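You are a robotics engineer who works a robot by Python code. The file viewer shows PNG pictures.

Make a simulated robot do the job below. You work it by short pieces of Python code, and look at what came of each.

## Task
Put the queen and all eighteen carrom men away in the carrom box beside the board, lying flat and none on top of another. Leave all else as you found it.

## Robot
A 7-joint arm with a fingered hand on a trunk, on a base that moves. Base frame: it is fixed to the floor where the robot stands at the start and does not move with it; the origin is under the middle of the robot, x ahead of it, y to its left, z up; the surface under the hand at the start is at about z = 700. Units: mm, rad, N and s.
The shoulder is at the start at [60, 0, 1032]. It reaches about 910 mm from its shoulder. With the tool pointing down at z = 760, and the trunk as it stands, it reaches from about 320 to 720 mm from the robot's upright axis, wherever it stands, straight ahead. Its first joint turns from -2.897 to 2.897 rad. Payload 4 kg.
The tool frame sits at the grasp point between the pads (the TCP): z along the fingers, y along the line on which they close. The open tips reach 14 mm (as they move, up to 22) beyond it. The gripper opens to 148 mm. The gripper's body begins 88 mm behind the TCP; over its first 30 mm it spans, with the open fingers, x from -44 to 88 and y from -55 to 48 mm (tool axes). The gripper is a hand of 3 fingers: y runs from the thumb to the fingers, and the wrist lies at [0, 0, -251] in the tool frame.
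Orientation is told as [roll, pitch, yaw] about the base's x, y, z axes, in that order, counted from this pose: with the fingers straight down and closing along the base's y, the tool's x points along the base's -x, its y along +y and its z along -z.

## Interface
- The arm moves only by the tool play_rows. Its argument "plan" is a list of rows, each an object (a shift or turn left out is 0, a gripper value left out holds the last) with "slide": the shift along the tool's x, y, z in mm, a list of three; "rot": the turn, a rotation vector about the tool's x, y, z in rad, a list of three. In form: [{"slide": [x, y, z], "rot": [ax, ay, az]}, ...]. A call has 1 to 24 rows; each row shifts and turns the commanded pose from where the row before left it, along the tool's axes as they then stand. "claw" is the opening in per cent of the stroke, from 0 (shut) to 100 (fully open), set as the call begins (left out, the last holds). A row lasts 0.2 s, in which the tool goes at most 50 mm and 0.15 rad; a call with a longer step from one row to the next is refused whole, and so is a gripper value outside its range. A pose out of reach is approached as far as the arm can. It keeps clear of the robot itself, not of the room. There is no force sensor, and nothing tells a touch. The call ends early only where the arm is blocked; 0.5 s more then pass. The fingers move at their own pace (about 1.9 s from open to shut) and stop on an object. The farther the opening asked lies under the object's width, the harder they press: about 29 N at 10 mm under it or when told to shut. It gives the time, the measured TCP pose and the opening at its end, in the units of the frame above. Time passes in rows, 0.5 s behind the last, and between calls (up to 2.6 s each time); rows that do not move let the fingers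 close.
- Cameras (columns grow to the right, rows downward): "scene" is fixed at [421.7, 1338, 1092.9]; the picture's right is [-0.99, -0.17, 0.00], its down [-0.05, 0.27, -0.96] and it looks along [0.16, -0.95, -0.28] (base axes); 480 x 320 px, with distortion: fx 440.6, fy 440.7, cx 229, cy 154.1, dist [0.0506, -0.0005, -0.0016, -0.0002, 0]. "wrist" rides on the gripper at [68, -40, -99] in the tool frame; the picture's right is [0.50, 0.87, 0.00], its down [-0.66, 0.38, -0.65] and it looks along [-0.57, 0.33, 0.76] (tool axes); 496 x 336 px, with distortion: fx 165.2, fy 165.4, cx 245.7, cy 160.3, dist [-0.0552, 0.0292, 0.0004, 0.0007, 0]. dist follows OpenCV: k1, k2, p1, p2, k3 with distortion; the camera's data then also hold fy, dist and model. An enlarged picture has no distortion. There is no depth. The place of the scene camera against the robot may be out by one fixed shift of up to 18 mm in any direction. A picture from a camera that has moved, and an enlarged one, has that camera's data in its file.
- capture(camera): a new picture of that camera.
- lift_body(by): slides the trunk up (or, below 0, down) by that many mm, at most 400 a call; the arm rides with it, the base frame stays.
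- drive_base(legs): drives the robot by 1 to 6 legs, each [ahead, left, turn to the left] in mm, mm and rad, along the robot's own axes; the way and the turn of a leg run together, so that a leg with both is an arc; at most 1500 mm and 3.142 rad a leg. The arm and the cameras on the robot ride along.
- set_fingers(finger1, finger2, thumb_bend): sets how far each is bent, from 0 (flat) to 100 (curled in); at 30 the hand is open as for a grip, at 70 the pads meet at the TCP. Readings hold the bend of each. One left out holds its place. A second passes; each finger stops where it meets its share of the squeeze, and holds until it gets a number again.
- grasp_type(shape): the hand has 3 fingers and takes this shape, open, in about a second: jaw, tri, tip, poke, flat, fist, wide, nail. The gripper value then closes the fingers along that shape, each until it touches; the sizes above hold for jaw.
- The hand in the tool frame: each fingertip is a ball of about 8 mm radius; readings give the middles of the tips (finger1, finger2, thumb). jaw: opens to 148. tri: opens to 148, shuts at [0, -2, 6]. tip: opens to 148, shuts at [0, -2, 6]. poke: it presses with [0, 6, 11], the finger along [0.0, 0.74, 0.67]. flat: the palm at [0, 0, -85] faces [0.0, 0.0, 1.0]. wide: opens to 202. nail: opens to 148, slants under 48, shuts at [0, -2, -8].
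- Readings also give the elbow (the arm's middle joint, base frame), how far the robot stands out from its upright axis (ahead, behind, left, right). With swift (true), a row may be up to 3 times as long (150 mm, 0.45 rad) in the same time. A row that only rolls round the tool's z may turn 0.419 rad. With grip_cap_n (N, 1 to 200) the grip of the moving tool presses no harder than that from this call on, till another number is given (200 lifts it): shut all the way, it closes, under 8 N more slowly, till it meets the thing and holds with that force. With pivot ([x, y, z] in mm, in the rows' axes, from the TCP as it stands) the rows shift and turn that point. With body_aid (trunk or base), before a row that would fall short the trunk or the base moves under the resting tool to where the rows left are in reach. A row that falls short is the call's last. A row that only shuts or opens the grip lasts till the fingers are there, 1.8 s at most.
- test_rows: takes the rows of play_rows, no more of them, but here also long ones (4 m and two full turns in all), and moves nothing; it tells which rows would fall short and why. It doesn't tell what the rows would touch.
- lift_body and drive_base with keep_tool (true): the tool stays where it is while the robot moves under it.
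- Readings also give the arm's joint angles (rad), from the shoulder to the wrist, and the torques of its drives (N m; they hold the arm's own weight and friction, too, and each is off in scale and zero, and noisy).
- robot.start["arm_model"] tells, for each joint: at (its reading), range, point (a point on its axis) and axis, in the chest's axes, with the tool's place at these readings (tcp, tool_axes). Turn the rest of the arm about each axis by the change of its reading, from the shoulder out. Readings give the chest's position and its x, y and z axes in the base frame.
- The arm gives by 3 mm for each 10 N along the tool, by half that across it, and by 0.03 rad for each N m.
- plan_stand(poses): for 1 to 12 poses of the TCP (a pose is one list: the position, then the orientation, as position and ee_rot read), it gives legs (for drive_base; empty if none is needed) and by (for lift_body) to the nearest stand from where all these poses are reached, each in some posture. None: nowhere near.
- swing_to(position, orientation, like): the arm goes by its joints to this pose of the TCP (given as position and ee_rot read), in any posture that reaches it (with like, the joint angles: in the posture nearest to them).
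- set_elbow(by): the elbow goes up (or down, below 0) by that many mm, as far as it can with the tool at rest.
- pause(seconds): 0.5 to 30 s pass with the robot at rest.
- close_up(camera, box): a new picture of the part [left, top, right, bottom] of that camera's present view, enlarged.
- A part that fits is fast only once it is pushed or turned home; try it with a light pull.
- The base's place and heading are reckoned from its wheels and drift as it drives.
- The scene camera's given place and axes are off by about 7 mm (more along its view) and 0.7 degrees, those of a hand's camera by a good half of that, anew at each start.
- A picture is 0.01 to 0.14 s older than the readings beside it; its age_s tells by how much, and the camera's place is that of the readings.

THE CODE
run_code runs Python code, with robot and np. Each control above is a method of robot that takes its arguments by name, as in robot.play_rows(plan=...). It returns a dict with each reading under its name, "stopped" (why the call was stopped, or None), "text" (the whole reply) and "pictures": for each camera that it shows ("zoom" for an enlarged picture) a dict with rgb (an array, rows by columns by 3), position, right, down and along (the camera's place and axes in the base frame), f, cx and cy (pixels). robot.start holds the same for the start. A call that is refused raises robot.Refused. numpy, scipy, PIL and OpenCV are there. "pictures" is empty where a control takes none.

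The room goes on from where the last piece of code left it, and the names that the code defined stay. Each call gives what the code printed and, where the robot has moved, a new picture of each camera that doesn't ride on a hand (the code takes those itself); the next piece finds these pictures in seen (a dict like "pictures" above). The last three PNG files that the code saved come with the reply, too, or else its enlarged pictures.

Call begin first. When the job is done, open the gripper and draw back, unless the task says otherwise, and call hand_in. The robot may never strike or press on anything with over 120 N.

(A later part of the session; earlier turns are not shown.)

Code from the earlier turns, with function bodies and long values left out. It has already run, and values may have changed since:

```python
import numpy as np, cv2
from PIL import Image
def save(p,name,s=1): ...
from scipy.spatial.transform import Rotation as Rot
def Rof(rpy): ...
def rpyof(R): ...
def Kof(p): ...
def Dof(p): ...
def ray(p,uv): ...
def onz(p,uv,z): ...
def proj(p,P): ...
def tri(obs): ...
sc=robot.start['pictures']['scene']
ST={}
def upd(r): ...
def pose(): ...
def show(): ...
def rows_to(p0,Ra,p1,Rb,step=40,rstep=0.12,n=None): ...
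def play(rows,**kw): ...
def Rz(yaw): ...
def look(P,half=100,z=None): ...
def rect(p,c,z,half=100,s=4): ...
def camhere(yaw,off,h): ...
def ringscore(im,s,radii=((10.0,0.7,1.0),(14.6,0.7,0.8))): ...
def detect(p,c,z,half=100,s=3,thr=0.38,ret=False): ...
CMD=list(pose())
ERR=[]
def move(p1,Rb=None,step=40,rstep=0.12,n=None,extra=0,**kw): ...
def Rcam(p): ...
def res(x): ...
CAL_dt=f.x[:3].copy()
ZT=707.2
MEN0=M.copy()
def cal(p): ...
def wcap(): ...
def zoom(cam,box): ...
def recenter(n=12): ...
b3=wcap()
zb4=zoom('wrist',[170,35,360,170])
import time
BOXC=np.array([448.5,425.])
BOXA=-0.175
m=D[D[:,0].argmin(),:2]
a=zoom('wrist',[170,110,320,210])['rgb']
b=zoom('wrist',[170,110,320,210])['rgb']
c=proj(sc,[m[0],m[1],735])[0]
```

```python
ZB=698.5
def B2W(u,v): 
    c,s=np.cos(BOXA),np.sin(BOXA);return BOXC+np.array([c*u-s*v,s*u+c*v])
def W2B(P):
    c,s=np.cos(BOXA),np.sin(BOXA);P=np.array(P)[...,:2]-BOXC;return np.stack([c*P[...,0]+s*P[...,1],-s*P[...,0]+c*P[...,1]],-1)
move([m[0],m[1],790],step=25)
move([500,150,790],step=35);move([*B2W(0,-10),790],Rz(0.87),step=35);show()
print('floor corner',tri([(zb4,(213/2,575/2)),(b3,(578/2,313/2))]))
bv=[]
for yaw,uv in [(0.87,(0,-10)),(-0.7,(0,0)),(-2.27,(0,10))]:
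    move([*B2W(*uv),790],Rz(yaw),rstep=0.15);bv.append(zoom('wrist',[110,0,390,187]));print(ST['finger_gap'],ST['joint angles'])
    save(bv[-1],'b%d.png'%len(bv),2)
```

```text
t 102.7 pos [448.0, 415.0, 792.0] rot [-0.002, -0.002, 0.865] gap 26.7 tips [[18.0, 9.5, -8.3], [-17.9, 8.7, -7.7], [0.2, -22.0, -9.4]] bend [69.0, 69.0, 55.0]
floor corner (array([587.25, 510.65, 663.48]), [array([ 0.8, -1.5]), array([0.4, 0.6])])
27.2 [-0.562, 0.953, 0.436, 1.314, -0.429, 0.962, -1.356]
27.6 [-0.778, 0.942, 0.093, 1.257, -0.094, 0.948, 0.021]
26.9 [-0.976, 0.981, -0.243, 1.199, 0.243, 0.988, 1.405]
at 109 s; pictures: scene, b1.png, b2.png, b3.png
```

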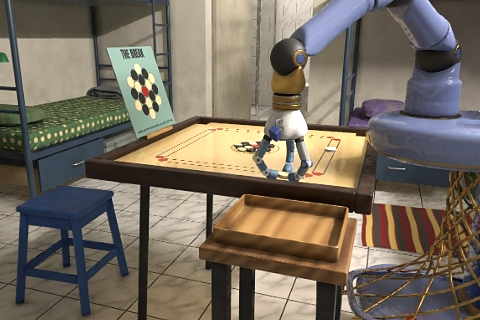

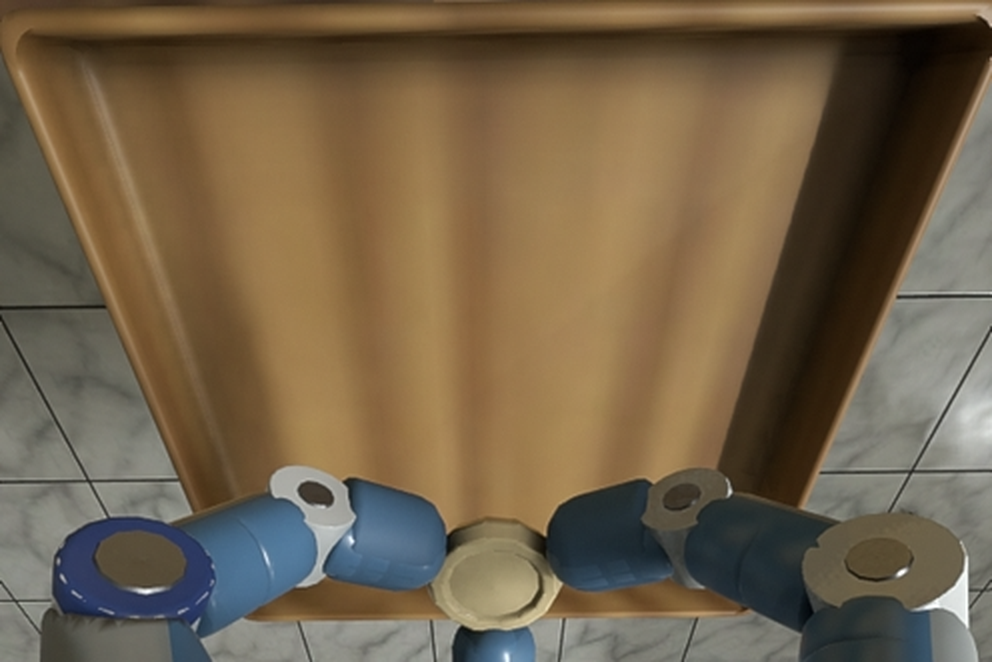

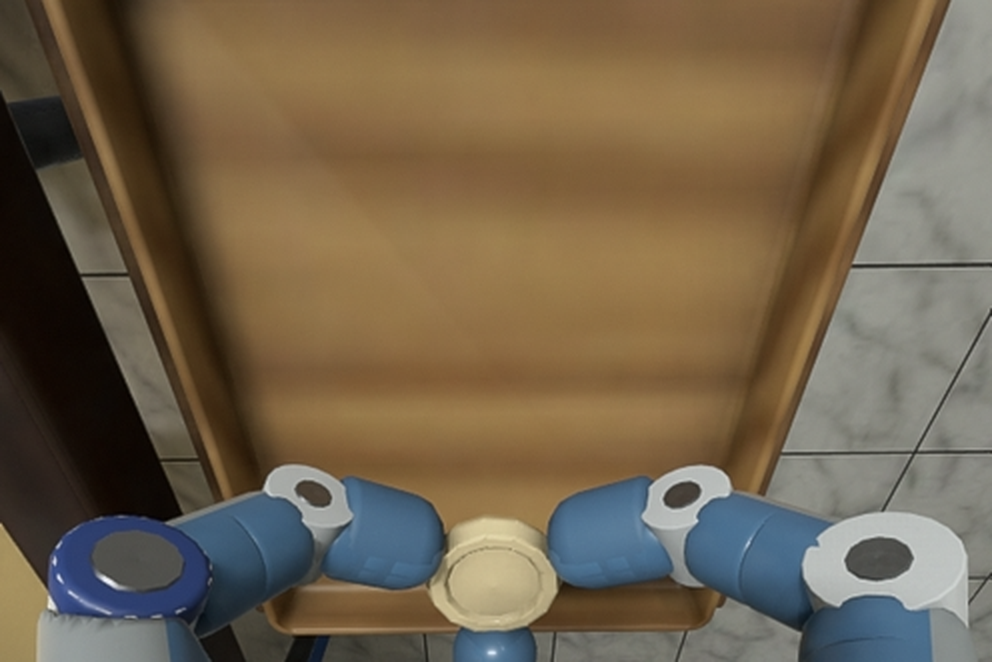

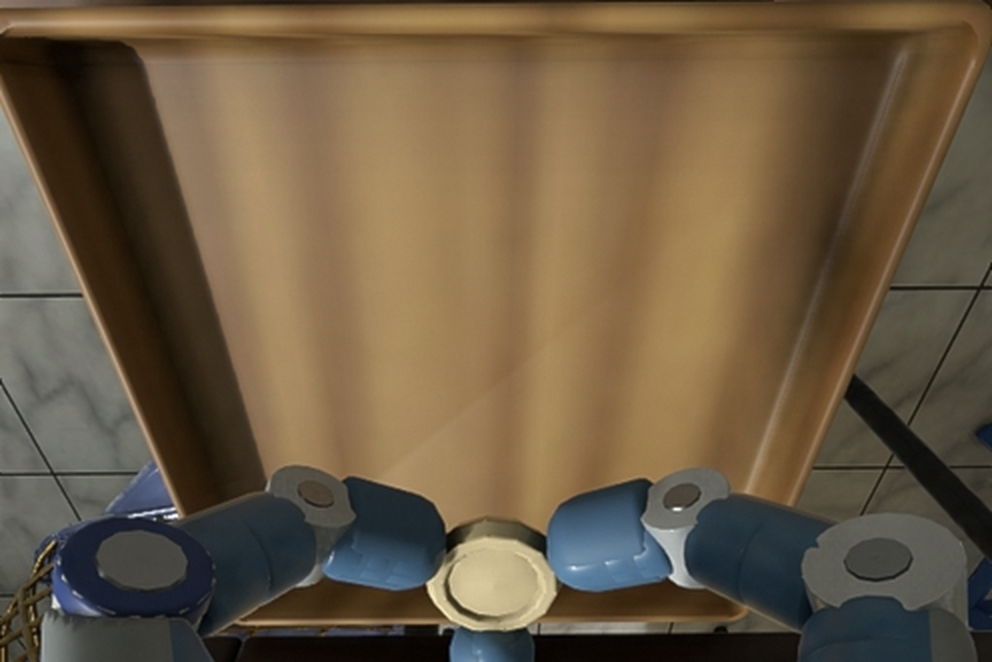

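```python
pts=[[(300,30),(700,24),(400,620),(700,620),(75,235),(175,480),(915,250),(823,472)],[(320,634),(680,631),(120,190),(205,440),(880,190),(785,450)],[(300,33),(700,32),(330,624),(700,623),(60,250),(150,462),(900,265),(815,466)]]
for z in (686,689,692):
    print(z)
    for p,q in zip(bv,pts): print(W2B(onz(p,np.array(q)/2,z)).round(1).tolist())
S=B2W(45,0)
move([*S,790],Rz(-0.7),rstep=0.15);move([*S,700],step=25);move([*S,675],step=10);print(ST['position'],ST['joint torques'],ST['finger_gap'])
c=proj(sc,[*S,685])[0];save(zoom('scene',[c[0]-60,c[1]-45,c[0]+60,c[1]+35]),'z.png',2)
save(zoom('wrist',[170,110,320,210]),'w.png',2)
```

```text
686
[[51.0, -105.5], [-54.7, -105.7], [47.7, 119.9], [-109.8, 121.6], [133.2, -58.5], [134.5, 33.1], [-137.7, -51.6], [-139.9, 32.0]]
[[138.5, -89.4], [137.3, 101.3], [-60.0, -112.2], [24.1, -113.6], [-58.7, 118.4], [29.9, 120.0]]
[[-50.3, 105.3], [55.1, 105.2], [-82.3, -119.6], [110.9, -120.3], [-138.2, 54.7], [-139.1, -22.9], [134.6, 49.1], [135.4, -26.4]]
689
[[50.3, -105.3], [-53.9, -105.5], [47.1, 116.7], [-108.2, 118.5], [131.4, -59.1], [132.6, 31.2], [-135.6, -52.3], [-137.8, 30.1]]
[[135.2, -88.2], [134.0, 99.8], [-60.3, -110.6], [22.5, -112.0], [-59.0, 116.6], [28.3, 118.2]]
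[[-49.6, 105.2], [54.3, 105.0], [-81.2, -116.5], [109.2, -117.2], [-136.2, 55.3], [-137.1, -21.2], [132.6, 49.8], [133.3, -24.6]]
692
[[49.6, -105.2], [-53.0, -105.4], [46.4, 113.6], [-106.5, 115.3], [129.5, -59.6], [130.7, 29.3], [-133.6, -53.0], [-135.7, 28.2]]
[[131.9, -86.9], [130.8, 98.3], [-60.7, -109.0], [20.9, -110.4], [-59.4, 114.9], [26.6, 116.4]]
[[-48.9, 105.1], [53.4, 104.9], [-80.0, -113.3], [107.6, -114.0], [-134.2, 56.0], [-135.1, -19.5], [130.6, 50.5], [131.3, -22.8]]
[492.2, 417.9, 674.5] [-0.71, -20.82, 0.66, -5.88, 0.07, -0.15, -0.1] 26.9
at 113 s; pictures: scene, z.png, w.png
```

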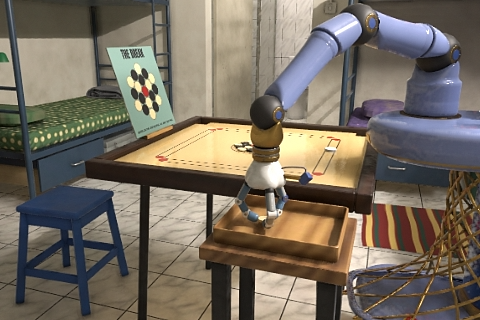

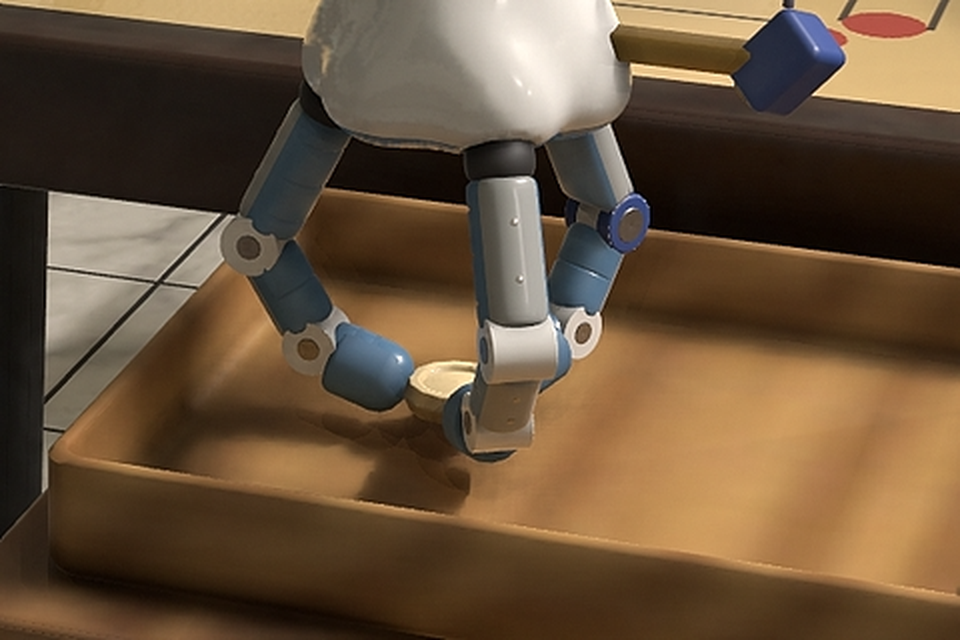

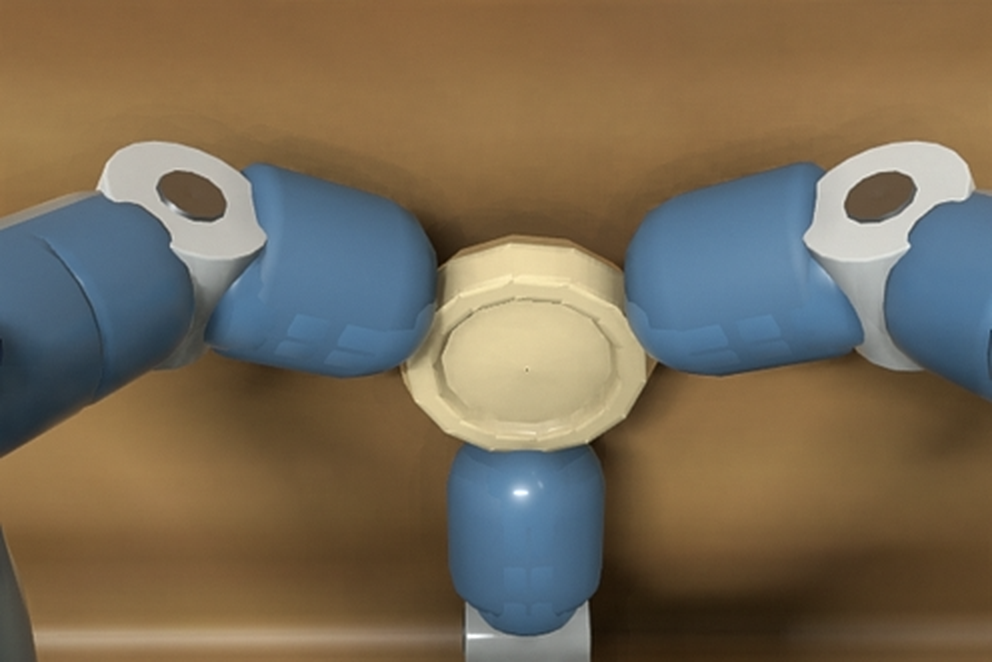

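```python
for z in (670,667,665,663,661,659,657,655,653,651):
    move([*S,z],step=5);print(z,ST['position'],ST['joint torques'],ST['finger_gap'],ST['fingertips'])
    if ST['joint torques'][1]>-19.3 or ST['joint torques'][3]>-4.8: break
c=proj(sc,[*S,685])[0];save(zoom('scene',[c[0]-60,c[1]-45,c[0]+60,c[1]+35]),'z.png',2)
save(zoom('wrist',[170,110,320,210]),'w.png',2)
```

```text
670 [492.8, 417.7, 669.9] [-0.79, -21.0, 0.88, -6.02, 0.07, -0.08, -0.06] 26.9 [[18.4, 9.8, -7.9], [-17.4, 10.2, -8.1], [0.1, -22.4, -8.8]]
667 [492.8, 417.7, 668.6] [-0.61, -21.02, 0.79, -6.17, 0.1, -0.12, -0.07] 26.6 [[18.4, 9.8, -7.9], [-17.4, 10.2, -8.1], [0.1, -22.4, -8.8]]
665 [492.9, 418.8, 666.6] [-0.56, -20.85, 0.71, -5.9, 0.1, -0.18, -0.06] 26.6 [[18.4, 9.8, -7.9], [-17.4, 10.2, -8.1], [0.1, -22.4, -8.8]]
663 [492.3, 419.2, 664.2] [-0.8, -19.84, 0.69, -5.59, 0.15, -0.09, -0.05] 27.2 [[17.6, 9.6, -9.3], [-18.0, 8.6, -8.9], [0.1, -22.4, -8.8]]
661 [492.1, 419.2, 664.0] [-1.51, -18.02, 0.76, -3.9, 0.22, 0.09, -0.04] 27.5 [[17.6, 9.6, -9.3], [-18.0, 8.6, -8.9], [0.1, -22.4, -8.8]]
at 116 s; pictures: scene, z.png, w.png
```

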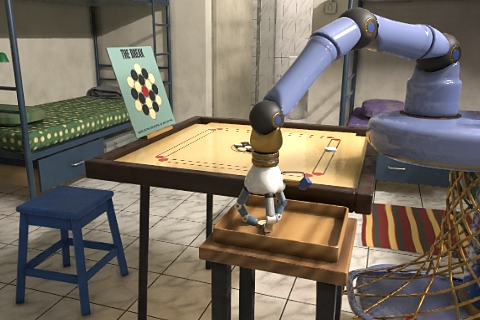

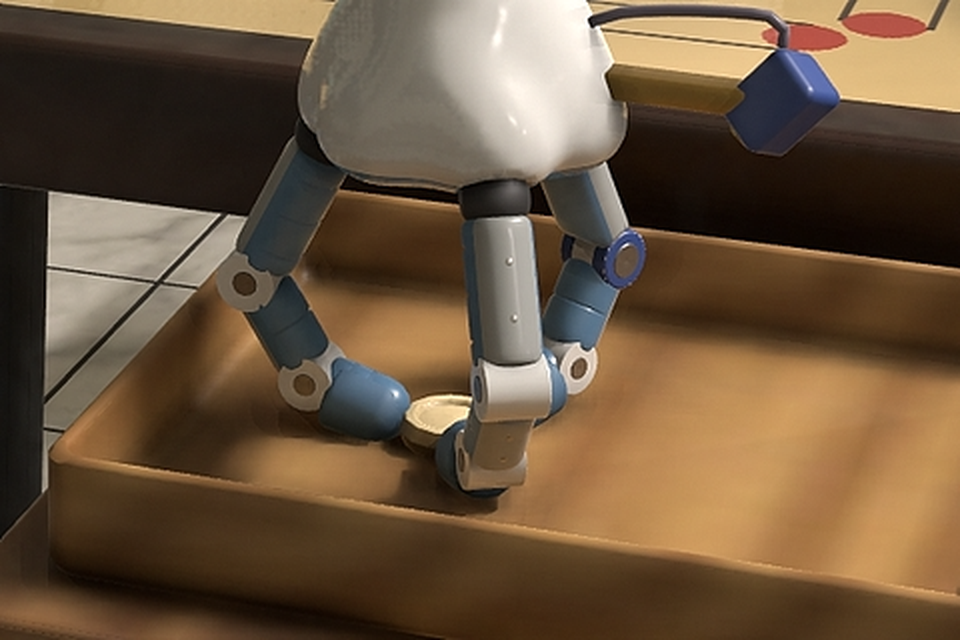

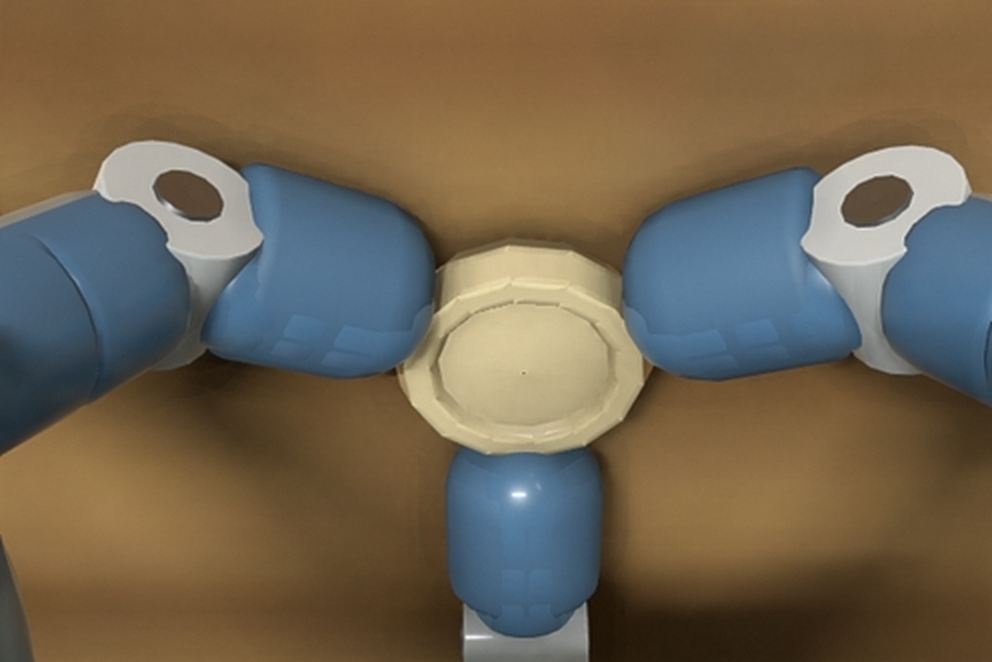

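```python
ZF=664.0; ZTB=671.8
move([*S,664.3],step=5);move([*S,664.3],claw=26,extra=3);show()
move([*S,730],step=15)
BOXC=B2W(-2,0.5)
def viewbox(uv=(-10,0),yaw=-0.7,z=815,name='box.png'):
    if ST['shape']!='nail' or ST['finger_gap']<100: upd(robot.grasp_type(shape='nail'))
    move([*B2W(*uv),z],Rz(yaw),step=45,rstep=0.15)
    w=wcap();q=proj(w,[[*B2W(a,b),ZTB] for a in(-125,125) for b in(-108,108)])
    l,t=q.min(0);r_,b=q.max(0)
    p=zoom('wrist',[max(0,l),max(0,t),min(496,r_),min(336,b)])
    d,im=detect(p,BOXC,ZTB,150,3,thr=0.36,ret=True)
    d=[x for x in d if abs(W2B(x[:2])[0])<118 and abs(W2B(x[:2])[1])<98]
    Image.fromarray(im).save(name)
    return d,p
def push(P0,P1,zf,yaw):
    P0=np.array(P0);P1=np.array(P1);d=(P1-P0)/np.linalg.norm(P1-P0)
    if ST['shape']!='poke': upd(robot.grasp_type(shape='poke'))
    off=Rz(yaw)[:2,:2]@np.array([0,0.5])
    a=P0-d*30-off;b=P1-d*24-off;z=zf+15.3
    move([*a,zf+55],Rz(yaw),rstep=0.15);move([*a,z],step=12)
    move([*b,z],step=7);move([*(b-d*5),z+8],step=10);move([*(b-d*5),zf+70],step=25)
push(S,B2W(98,0),ZF,-1.745)
d,p=viewbox();print([(W2B(x[:2]).round(1).tolist(),round(x[2],2),x[3]) for x in d]);save(p,'w.png',2)
```

```text
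t 117.9 pos [491.9, 419.5, 664.1] rot [0.001, -0.002, -0.705] gap 37.5 tips [[22.5, 13.0, -9.3], [-22.5, 12.4, -8.8], [0.4, -27.0, -9.1]] bend [65.0, 65.0, 52.0]
[([95.4, -8.2], 0.56, 'W')]
at 131 s; pictures: scene, box.png, w.png
```

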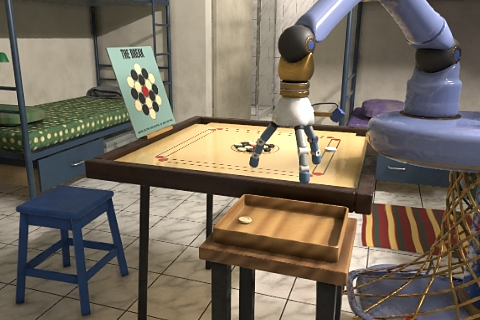

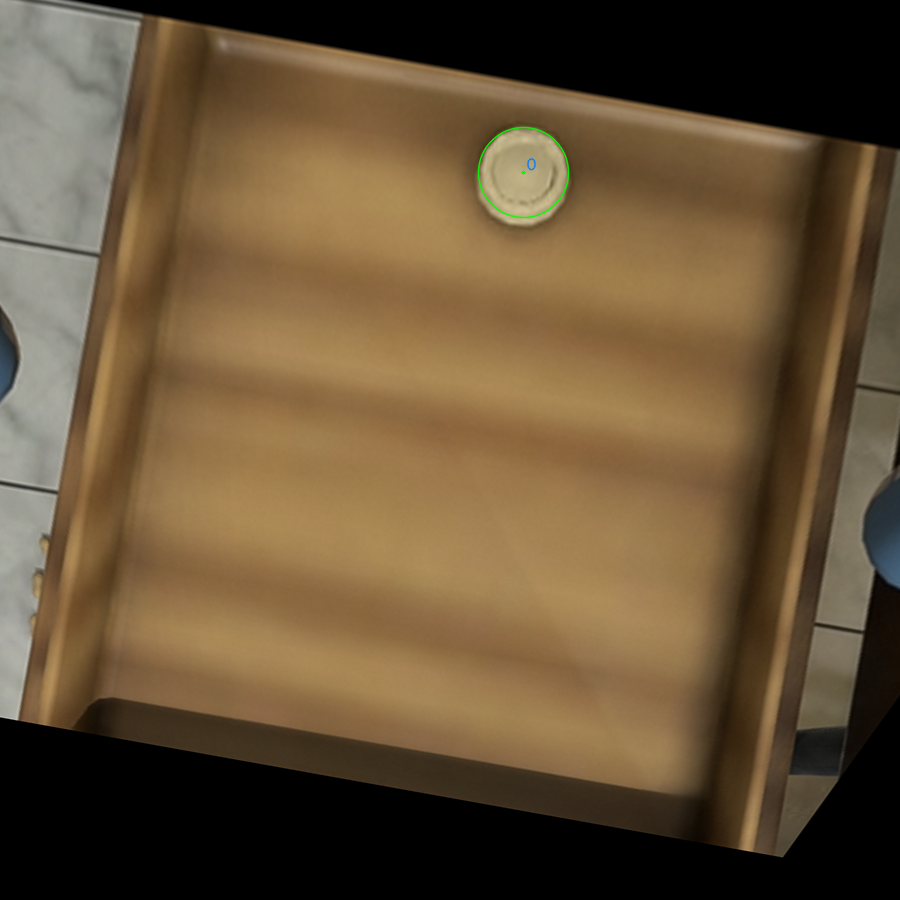

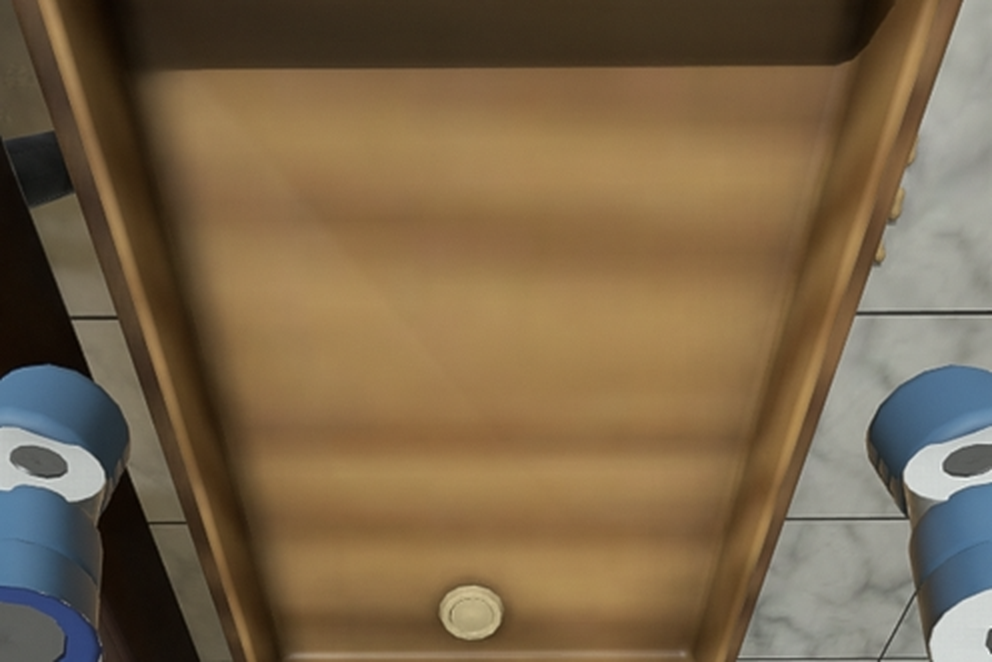

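```python
BOXMEN=np.array([W2B(x[:2]) for x in d])
FA=np.radians([30,150,270])
def segd(P,a,b):
    P=np.atleast_2d(P);ab=b-a;t=np.clip((P-a)@ab/max(ab@ab,1e-9),0,1);return np.linalg.norm(P-a-t[:,None]*ab,axis=1)
def fclear(c,yaw,others,r1=50):
    if len(others)==0: return 99.
    return min(segd(others,c+21*e,c+r1*e).min() for e in np.stack([np.cos(FA+yaw),np.sin(FA+yaw)],1))-25.7
YAWS=np.arange(-1.6,0.5,0.05)
def bestgrasp(c,others):
    cl=np.array([min(fclear(c,y,others),12) for y in YAWS]);k=(cl-0.3*abs(YAWS+0.5)).argmax();return cl[k],YAWS[k]
STRIKER=np.array([326.,-160])
def viewboard(c=None,z=825,half=135,name='board.png'):
    if c is None: c=(MEN.max(0)+MEN.min(0))/2
    move([CMD[0][0],CMD[0][1],max(CMD[0][2],775)],step=30)
    if ST['shape']!='nail' or ST['finger_gap']<100: upd(robot.grasp_type(shape='nail'))
    move([c[0]+5,c[1]+3,z],Rz(0),step=48,rstep=0.15)
    w=wcap();a=np.linspace(0,2*np.pi,24)
    hh=max(70,np.linalg.norm(MEN-c,axis=1).max()+40)
    uv=proj(w,np.c_[c[0]+hh*np.cos(a),c[1]+hh*np.sin(a),0*a+ZT]);l,t=uv.min(0);r_,b=uv.max(0)
    p=zoom('wrist',[max(0,l),max(0,t),min(496,r_),min(336,b)])
    d,im=detect(p,c,ZT,half,3,thr=0.42,ret=True);Image.fromarray(im).save(name)
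    return d,p
def plan_drag(MEN):
    best=None
    for i,c in enumerate(MEN):
        o=np.vstack([np.delete(MEN,i,0),STRIKER])
        for th in np.radians(np.arange(0,360,10)):
            e=np.array([np.cos(th),np.sin(th)])
            if segd(o,c+6*e,c+36*e).min()<min(32.5,np.linalg.norm(o-c,axis=1).min()+0.5): continue
            for n in (1,2):
                q=c+18*n*e
                if np.hypot(*q)>700: continue
                cl,_=bestgrasp(q,o)
                s=min(cl,7)-4*n-0.01*np.hypot(*q)+0.02*np.linalg.norm(c-MEN.mean(0))
                if best is None or s>best[0]: best=(s,i,e,n,cl)
    return best
def drag(c,e,n):
    move([CMD[0][0],CMD[0][1],max(CMD[0][2],775)],step=30)
    if ST['shape']!='poke': upd(robot.grasp_type(shape='poke'))
    off=np.array([0,1.0]);R=Rz(0)
    for k in range(n):
        a=c+e*(18*k-8)-off;b=a+e*33
        if k==0: move([*a,745],R,rstep=0.15)
        move([*a,727],R,step=12);move([*a,720.6],step=4)
        move([*b,720.6],step=6);t=ST['joint torques'][1];move([*b,728],step=8)
    move([*b,775],step=25)
def pick(c,yaw):
    if ST['shape']!='nail': upd(robot.grasp_type(shape='nail'))
    move([*c,745],Rz(yaw),rstep=0.15,claw=29,extra=3)
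    for _ in range(4):
        if ST['finger_gap']<46: break
        move([*c,745],extra=2)
    move([*c,712],step=15)
    # check the centring in the picture
    p=zoom('wrist',[190,110,310,200]);dd=detect(p,c,ZT,24,4,thr=0.3)
    if dd:
        q=np.array(max(dd,key=lambda x:x[2])[:2]);rel=q-np.array(p['position'])[:2]+(CMD[1]@CAMT)[:2]
        print(' centring',rel.round(1))
    move([*c,698.6],step=5);print(' down',ST['position'],ST['joint torques'][1],ST['joint torques'][3])
    move([*c,698.6],claw=0,grip_cap_n=5,extra=4);g0=ST['finger_gap']
    move([*c,722.6],step=8);move([*c,775],step=25);g=ST['finger_gap']
    print(' gap',g0,g,ST['fingertips'])
    return 24<g<32
ww=wcap();CAMT=np.array([68.0,-40.4,-99.4])+ (ww['R'].T@Rcam(ww))@CAL_dt;print(CAMT)
MEN=MEN0[:18]
d,p=viewboard();MEN=np.array([x[:2] for x in d]);print(len(MEN))
t0=time.time();print(plan_drag(MEN),time.time()-t0,np.mean(ERR[-30:],0))
```

```text
[  72.05  -46.55 -101.03]
18
(np.float64(-6.102194140870061), 13, array([-0.34,  0.94]), 2, np.float64(6.021167248709016)) 0.4550631046295166 [-0.13  1.22  0.71 -0.45 -0.38 -2.77]
at 134 s; pictures: scene, board.png
```

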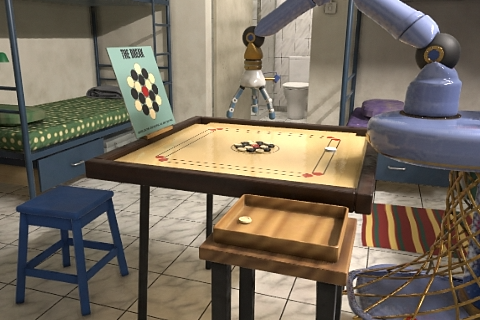

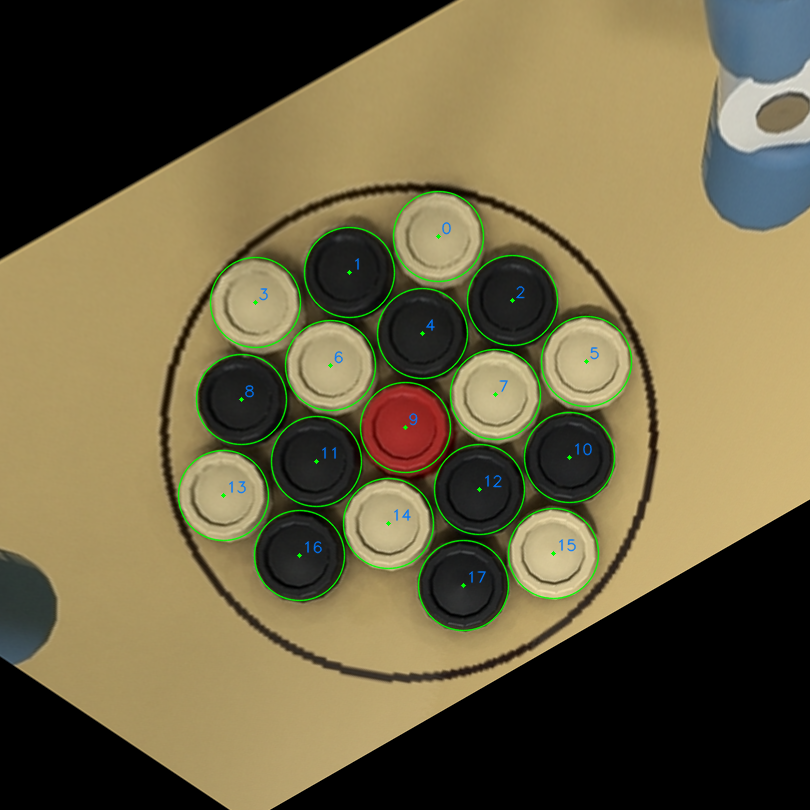

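```python
def recenter(n=30):
    e=np.median(ERR[-n:],0);e[2]=0;CMD[0]=CMD[0]+e[:3];CMD[1]=Rot.from_rotvec(e[3:]/1000).as_matrix()@CMD[1];print('recenter',e);ERR.clear()
recenter()
s,i,e,n,cl=plan_drag(MEN);old=MEN.copy()
drag(MEN[i],e,n)
d,p=viewboard();MEN=np.array([x[:2] for x in d]);print(len(MEN))
j=np.linalg.norm(MEN-(old[i]+18*n*e),axis=1).argmin();print(MEN[j]-old[i],bestgrasp(MEN[j],np.delete(MEN,j,0)))
```

```text
recenter [-0.48  1.21  0.   -0.53 -0.76 -3.5 ]
18
[-9.18 35.84] (np.float64(6.587166990897909), np.float64(-0.6999999999999993))
at 148 s; pictures: scene, board.png
```

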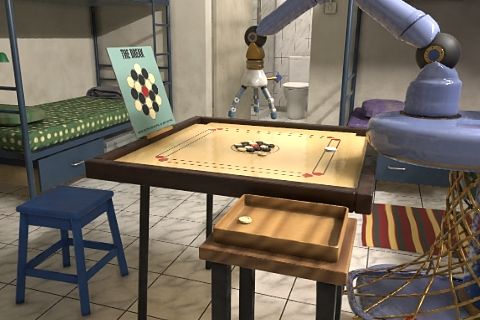

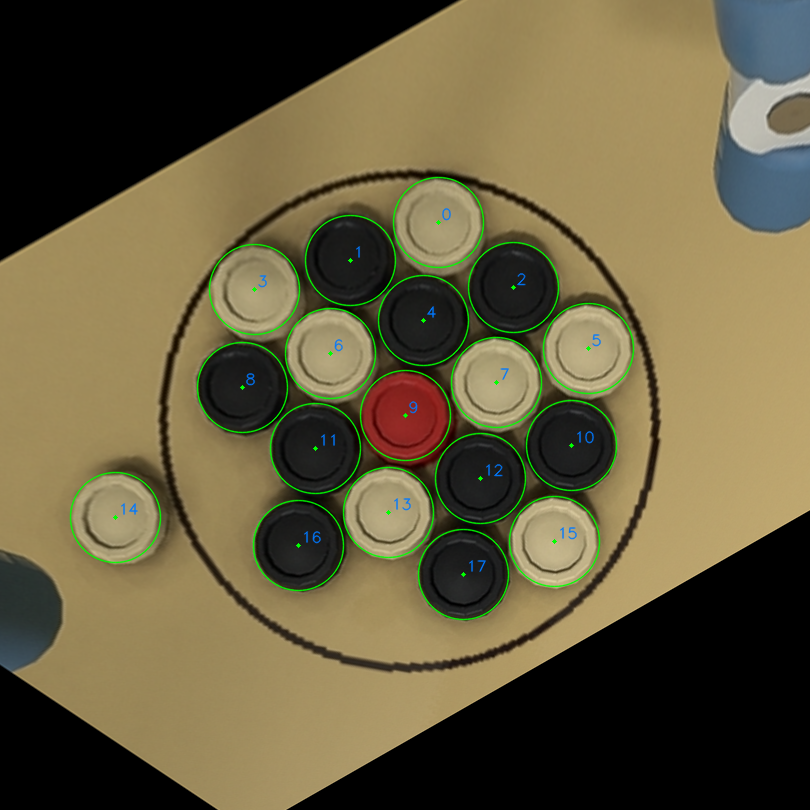

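```python
HU,HV=125.,105.
def wallclear(s,yaw):
    a=FA+yaw-BOXA;e=np.stack([np.cos(a),np.sin(a)],1);n=e[:,::-1]*[-1,1]
    P=np.vstack([s+70*e+12*n,s+70*e-12*n]);return min(HU-abs(P[:,0]).max(),HV-abs(P[:,1]).max())
def boxyaw(s,B):
    best=(-99,0)
    for y in YAWS[::2]:
        wc=wallclear(s,y)-4
        if wc<0: continue
        c=min(wc,fclear(s,y-BOXA,B,46)-1.5,8)
        if c>best[0]: best=(c,y)
    return best
def plan_place(B,gap=37,maxpush=62):
    U,V=np.meshgrid(np.arange(-100,101,2.),np.arange(-80,81,2.));T=np.c_[U.ravel(),V.ravel()]
    T=T[np.linalg.norm(T[:,None]-B[None],axis=2).min(1)>=gap]
    T=T[np.argsort(-T[:,0]-0.12*abs(T[:,1]))]
    U,V=np.meshgrid(np.arange(-76,77,4.),np.arange(-56,57,4.));SS=np.c_[U.ravel(),V.ravel()]
    SS=SS[np.linalg.norm(SS[:,None]-B[None],axis=2).min(1)>=36]
    SY=[boxyaw(s,B) for s in SS];ok=np.array([c>=0 for c,y in SY]);SY=[y for (c,y),o in zip(SY,ok) if o];SS=SS[ok]
    for t in T:
        L=np.linalg.norm(SS-t,axis=1)
        for k in np.argsort(L)[:80]:
            if L[k]>maxpush: break
            s=SS[k]
            if L[k]<5: return s,SY[k],None,None
            dd=(t-s)/L[k]
            if segd(B,s,t).min()<33: continue
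            a=s-dd*30;al=np.arctan2(dd[1],dd[0])
            if abs(al)>1.9: continue
            al=np.clip(al,-0.9,0.9);back=a-np.array([np.cos(al),np.sin(al)])*28
            if segd(B,a,s).min()<29 or segd(B,a,(a+back)/2).min()<27: continue
            if abs(back[0])>HU-16 or abs(back[1])>HV-16 or abs(a[0])>HU-18 or abs(a[1])>HV-18: continue
            return s,SY[k],t,al+BOXA-np.pi/2
def place(s,yaw):
    S=B2W(*s)
    move([*S,775],Rz(yaw),step=48,rstep=0.15)
    if not 24<ST['finger_gap']<32: print('LOST',ST['finger_gap']);return False
    move([*S,680],step=24);move([*S,664.5],step=5)
    print(' set',ST['position'],ST['joint torques'][1],ST['finger_gap'])
    move([*S,664.5],claw=26,extra=3);move([*S,680],step=8);move([*S,735],step=28)
    return True
def tobox(c,yaw):
    global BOXMEN
    pl=plan_place(BOXMEN);print(' plan',pl)
    if not pick(c,yaw): print('pick failed');return False
    s,y,t,py=pl
    if not place(s,y): return False
    if t is not None: push(B2W(*s),B2W(*t),ZF,py)
    n0=len(BOXMEN)
    d,p=viewbox((0,0));B=np.array([W2B(x[:2]) for x in d])
    k=np.linalg.norm(B[:,None]-BOXMEN[None],axis=2).min(1).argmax();print(' in box',len(B),'new at',B[k].round(1),d[k][3],'min score',min(x[2] for x in d))
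    if len(B)!=n0+1: print('count mismatch');globals()['BB']=B;return False
    BOXMEN=B;return True
t0=time.time()
cl,y=bestgrasp(MEN[j],np.delete(MEN,j,0))
if tobox(MEN[j],y): MEN=np.delete(MEN,j,0)
print(time.time()-t0)
```

```text
plan (array([56., 48.]), np.float64(-0.09999999999999876), array([100.,  80.]), np.float64(-1.1170000403794635))
 centring [2.5 0.9]
 down [542.9, -63.0, 699.3] -17.36 -4.21
 gap 27.3 27.3 [[17.3, 10.5, -8.6], [-18.3, 9.7, -8.8], [-0.1, -21.5, -8.1]]
 set [507.7, 462.5, 663.1] -22.51 27.3
pos err [-16.3   -7.17   2.2 ] | time: 172.3 position: [520.7, 469.3, 681.5] ee_rot: [0.002, 0.007, -1.12] finger_gap: 0.2 shape: poke bend: [78.0, 78.0, 90.0] fingertips: [[16.3, 8.9, -31.8], [-16.7, 10.1, -32.7], [-0.3, 0.4, 5.3]] 
pos err [-14.6   -6.58   0.  ] | time: 173.0 position: [517.9, 467.7, 687.3] ee_rot: [0.001, 0.005, -1.121] finger_gap: 0.2 shape: poke bend: [78.0, 78.0, 90.0] fingertips: [[16.3, 8.9, -31.8], [-16.7, 10.1, -32.7], [-0.3, 0.4, 5.3]]
pos err [-15.1   -7.28   1.  ] | time: 173.8 position: [517.4, 467.0, 735.0] ee_rot: [0.002, 0.007, -1.119] finger_gap: 0.2 shape: poke bend: [78.0, 78.0, 90.0] fingertips: [[16.3, 8.9, -31.8], [-16.7, 10.1, -32.7], [-0.3, 0.4, 5.3]]
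pos err [-16.02  -7.54   1.5 ] | time: 175.9 position: [430.6, 418.3, 816.5] ee_rot: [0.007, -0.001, -0.698] finger_gap: 148.1 shape: nail bend: [30.0, 30.0, 30.0] fingertips: [[71.3, 41.1, 6.7], [-71.6, 41.8, 6.3], [0.3, -82.1, 5.9]
 in box 2 new at [87.6 65.3] W min score 0.5230705974346441
21.973376035690308
at 176 s; pictures: scene, box.png
```

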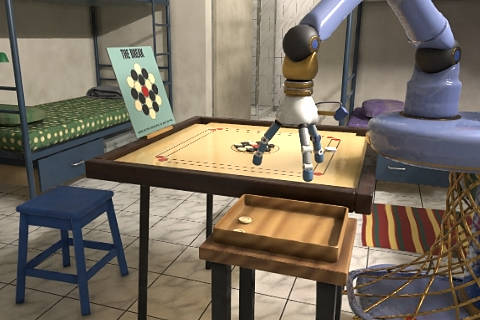

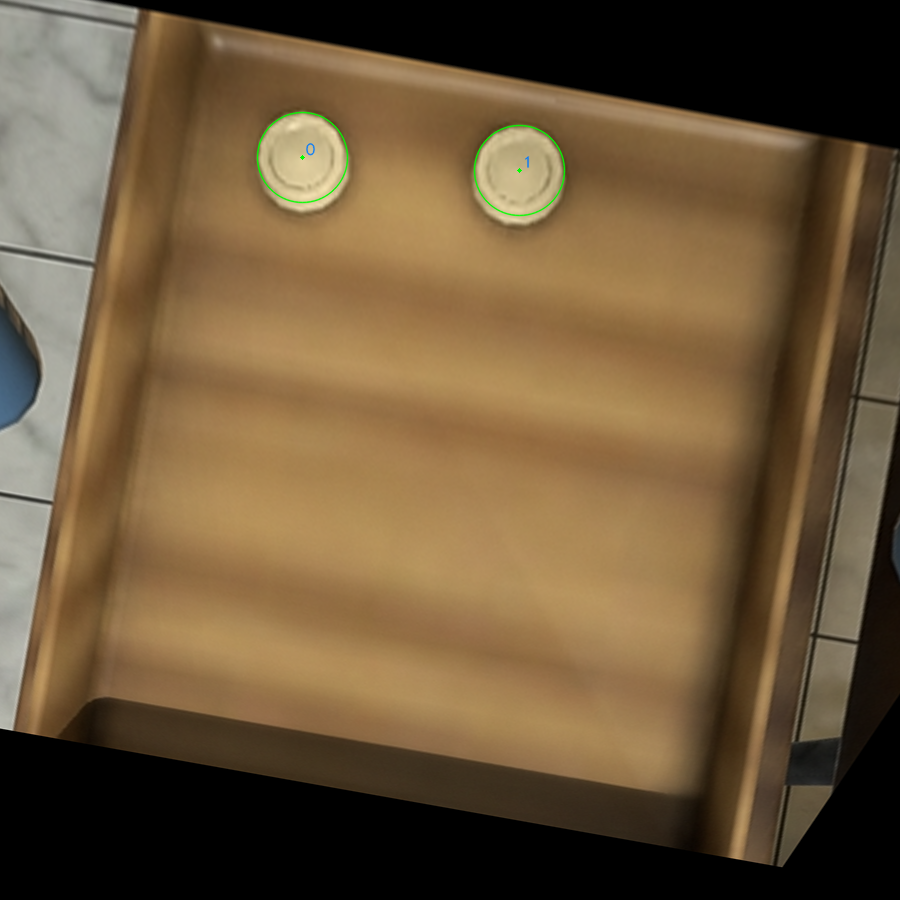

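```python
def resync():
    CMD[0],CMD[1]=pose();ERR.clear();c=CMD[0].copy()
    for k in range(10): move(c+[0,0,8*(k%2)]+np.array([10*((k//2)%2),0,0]),step=20)
    e=np.mean(ERR,0);e[2]-=0.2;CMD[0]=CMD[0]+e[:3];CMD[1]=Rot.from_rotvec(e[3:]/1000).as_matrix()@CMD[1];print('resync',e,np.std(ERR,0));ERR.clear()
resync()
class Off(Exception): pass
def move(p1,Rb=None,step=40,rstep=0.12,n=None,extra=0,**kw):
    p0,Ra=CMD
    if Rb is None: Rb=Ra
    rows=rows_to(p0,Ra,p1,Rb,step,rstep,n)+[{}]*extra
    r=play(rows,**kw)
    CMD[0]=np.array(p1,float);CMD[1]=Rb.copy()
    p,R=pose(); e=p-CMD[0]; er=Rot.from_matrix(R@Rb.T).as_rotvec()
    ERR.append(np.r_[e,er*1000])
    if np.linalg.norm(e)>6 or r.get('stopped') or 'short' in r['text']: raise Off(str(e)+r['text'])
    return r
def reach(P): return np.hypot(P[0]-60,P[1])
def plan_place(B,gap=37,maxpush=62):
    U,V=np.meshgrid(np.arange(-100,101,2.),np.arange(-80,81,2.));T=np.c_[U.ravel(),V.ravel()]
    T=T[np.linalg.norm(T[:,None]-B[None],axis=2).min(1)>=gap]
    T=T[np.argsort(-T[:,0]-0.12*abs(T[:,1]))]
    U,V=np.meshgrid(np.arange(-76,77,4.),np.arange(-56,57,4.));SS=np.c_[U.ravel(),V.ravel()]
    SS=SS[np.linalg.norm(SS[:,None]-B[None],axis=2).min(1)>=36]
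    SS=np.array([s for s in SS if reach(B2W(*s))<644])
    SY=[boxyaw(s,B) for s in SS];ok=np.array([c>=0 for c,y in SY]);SY=[y for (c,y),o in zip(SY,ok) if o];SS=SS[ok]
    for t in T:
        L=np.linalg.norm(SS-t,axis=1)
        for k in np.argsort(L)[:80]:
            if L[k]>maxpush: break
            s=SS[k]
            if L[k]<5: return s,SY[k],None,None
            dd=(t-s)/L[k]
            if segd(B,s,t).min()<33 or reach(B2W(*(t-24*dd)))>646: continue
            a=s-dd*30;al=np.arctan2(dd[1],dd[0])
            if abs(al)>1.9: continue
            al=np.clip(al,-0.9,0.9);back=a-np.array([np.cos(al),np.sin(al)])*28
            if segd(B,a,s).min()<29 or segd(B,a,(a+back)/2).min()<27: continue
            if abs(back[0])>HU-16 or abs(back[1])>HV-16 or abs(a[0])>HU-18 or abs(a[1])>HV-18: continue
            return s,SY[k],t,al+BOXA-np.pi/2
# dry run of the filling
B=BOXMEN.copy();t0=time.time()
for k in range(17):
    pl=plan_place(B)
    if pl is None: print('no place',k);break
    t=pl[0] if pl[2] is None else pl[2];print(pl[0],round(pl[1],1),t,np.linalg.norm(t-pl[0]).round());B=np.vstack([B,t])
print(time.time()-t0)
```

```text
resync [-0.46 -0.68 -0.61  1.01  3.07  1.  ] [0.57 0.41 0.56 0.75 0.63 0.  ]
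[ 56. -48.] -1.3 [100. -80.] 54.0
[ 56. -24.] -1.4 [ 90. -44.] 39.0
[56. 12.] -0.1 [82. 28.] 31.0
[ 32. -52.] -1.2 [ 62. -80.] 41.0
[ 32. -16.] -1.6 [ 60. -22.] 29.0
[20. 48.] -0.1 [52. 78.] 44.0
[24. 28.] -1.2 [46. 40.] 25.0
[ 12. -40.] -0.9 [ 36. -52.] 27.0
[16.  4.] -0.6 [32.  4.] 16.0
[-16.  52.] -0.2 [16. 68.] 36.0
[-20. -48.] -1.3 [ 10. -80.] 44.0
[-16. -28.] -0.6 [  8. -26.] 24.0
[-24.  20.] -0.3 [ 6. 32.] 32.0
[-52.  52.] -0.2 [-20.  80.] 43.0
[-44. -40.] -1.0 [-18. -54.] 30.0
[-44.   0.] -0.6 [-18.   2.] 26.0
[-52.  32.] -0.2 [-30.  44.] 25.0
21.753052949905396
at 182 s; pictures: scene
```

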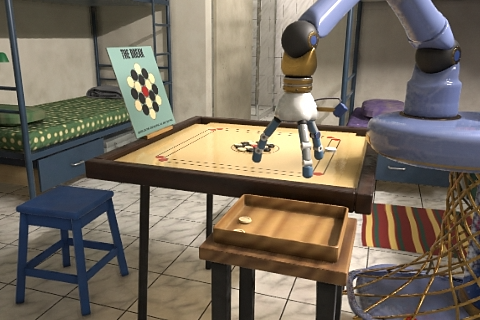

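```python
ERR.clear()
for k,(x,y,z,a) in enumerate([(450,330,820,-.3),(500,250,790,-.7),(470,150,820,0),(530,60,790,-.5),(480,-30,820,0),(560,-100,790,-.4),(500,-180,820,0),(600,-170,790,-.5),(520,-100,830,0),(580,-160,780,-.3)]):
    move([x,y,z],Rz(a),step=48,rstep=0.15)
print(np.std(ERR,0));e=np.mean(ERR,0);print(e);CMD[0]=CMD[0]+e[:3];CMD[1]=Rot.from_rotvec(e[3:]/1000).as_matrix()@CMD[1];ERR.clear()
def updboard():
    global MEN
    n=len(MEN);d,p=viewboard();M=np.array([x[:2] for x in d])
    if len(M)!=n: globals()['MM']=M;raise Off('board count %d vs %d'%(len(M),n))
    MEN=M
def graspables():
    out=[]
    for i,c in enumerate(MEN):
        cl,y=bestgrasp(c,np.vstack([np.delete(MEN,i,0),STRIKER]))
        if cl>=2.5: out.append((cl,i,y))
    return sorted(out,reverse=True)
def cycle():
    global MEN
    g=graspables()
    if g: updboard();g=graspables()
    for tries in range(3):
        if g: break
        s,i,e,n,cl=plan_drag(MEN);print(' drag',MEN[i].round(),e,n,round(cl,1))
        drag(MEN[i],e,n);MEN[i]=MEN[i]+18*n*e
        updboard();g=graspables()
    cl,i,y=g[0];print('pick',MEN[i].round(1),round(cl,1),round(y,2))
    if not tobox(MEN[i],y): raise Off('tobox failed')
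    MEN=np.delete(MEN,i,0)
    print('left',len(MEN),'time',ST['time'],'err',np.median(ERR[-40:],0))
cycle()
```

```text
[0.89 0.82 1.   1.88 3.33 1.81]
[-0.36  0.35  0.94 -0.73  0.12 -1.9 ]
 drag [ 535. -125.] [-0.98  0.17] 2 9.6
pick [ 499.1 -121.6] 8.8 -0.15
 plan (array([ 56., -48.]), np.float64(-1.2999999999999998), array([100., -80.]), np.float64(-2.3745926132103294))
 centring [0.9 0.3]
 down [500.7, -121.8, 700.8] -15.86 -3.93
 gap 27.9 26.9 [[19.4, 10.3, -8.7], [-19.6, 10.8, -8.8], [0.6, -21.1, -8.5]]
 set [493.1, 369.8, 664.4] -19.47 26.4
 in box 3 new at [100.1 -76.7] K min score 0.5352493845560602
left 16 time 238.0 err [ 0.52  0.83 -0.4  -3.   -2.74  1.  ]
at 238 s; pictures: scene, board.png, box.png
```

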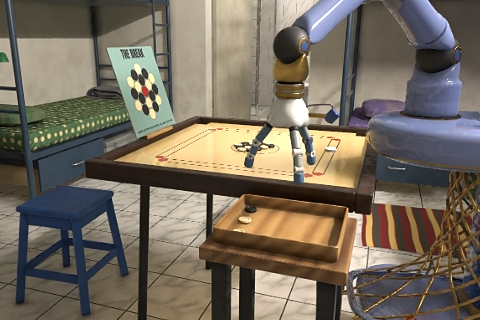

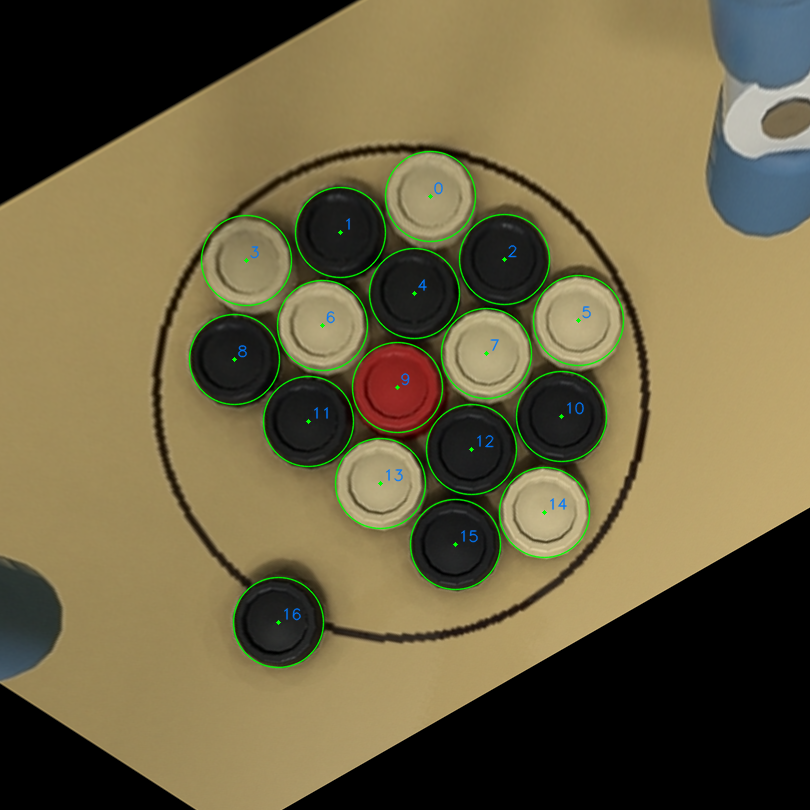

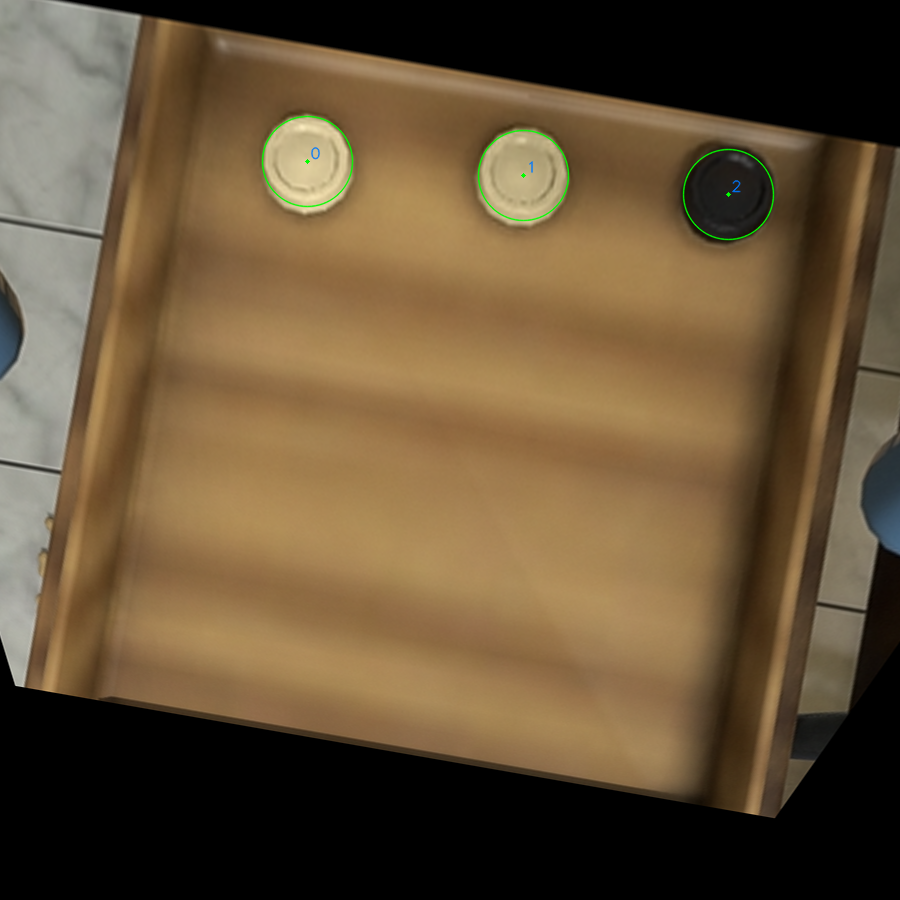

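```python
for k in range(3): cycle()
```

```text
drag [ 619. -111.] [0.64 0.77] 2 7.2
 drag [636. -90.] [-0.34  0.94] 1 8.5
pick [629.3 -75. ] 8.2 -1.6
 plan (array([ 56., -24.]), np.float64(-1.2999999999999998), array([ 82., -44.]), np.float64(-2.401491953036433))
 centring [2.4 1. ]
 down [629.8, -75.0, 699.8] -16.05 -4.55
 gap 28.8 27.2 [[18.2, 10.4, -8.6], [-17.3, 10.1, -8.8], [0.6, -22.1, -8.1]]
 set [496.6, 393.0, 663.7] -17.66 27.4
 in box 4 new at [ 79.8 -45.6] W min score 0.5496431345557433
left 15 time 294.5 err [-0.43  0.44 -0.7  -1.64 -0.8  -1.  ]
 drag [ 586. -108.] [-0.77  0.64] 2 12.0
 drag [572. -94.] [-0.98  0.17] 1 9.4
pick [560.9 -93. ] 5.3 -0.8
 plan (array([52., 16.]), np.float64(-0.19999999999999885), array([82., 28.]), np.float64(-1.3652899496825317))
 centring [1.6 0.3]
 down [560.2, -92.2, 699.6] -12.71 -3.49
 gap 28.6 27.7 [[18.0, 10.6, -9.3], [-18.1, 9.8, -8.8], [0.6, -21.8, -8.9]]
 set [500.9, 432.8, 663.4] -17.82 27.6
 in box 5 new at [80.3 26.2] K min score 0.5636967436847202
left 14 time 349.2 err [-0.6  -0.21 -1.9  -0.2   0.   -1.  ]
 drag [ 536. -210.] [-0.64 -0.77] 2 5.6
pick [ 512.4 -245. ] 10.7 -0.65
 plan (array([ 32., -52.]), np.float64(-1.1999999999999997), array([ 62., -80.]), np.float64(-2.4967253891928367))
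 centring [ 0.8 -0.2]
 down [510.5, -244.3, 698.3] -13.71 -3.48
 gap 28.6 28.2 [[18.5, 10.7, -10.1], [-17.5, 9.9, -9.2], [0.4, -21.5, -8.3]]
 set [469.9, 368.8, 663.9] -17.17 27.0
 in box 6 new at [ 53.6 -84.3] W min score 0.5515567497686722
left 13 time 397.3 err [-0.85  0.24 -1.15 -0.01 -2.   -3.49]
at 397 s; pictures: scene, board.png, box.png
```

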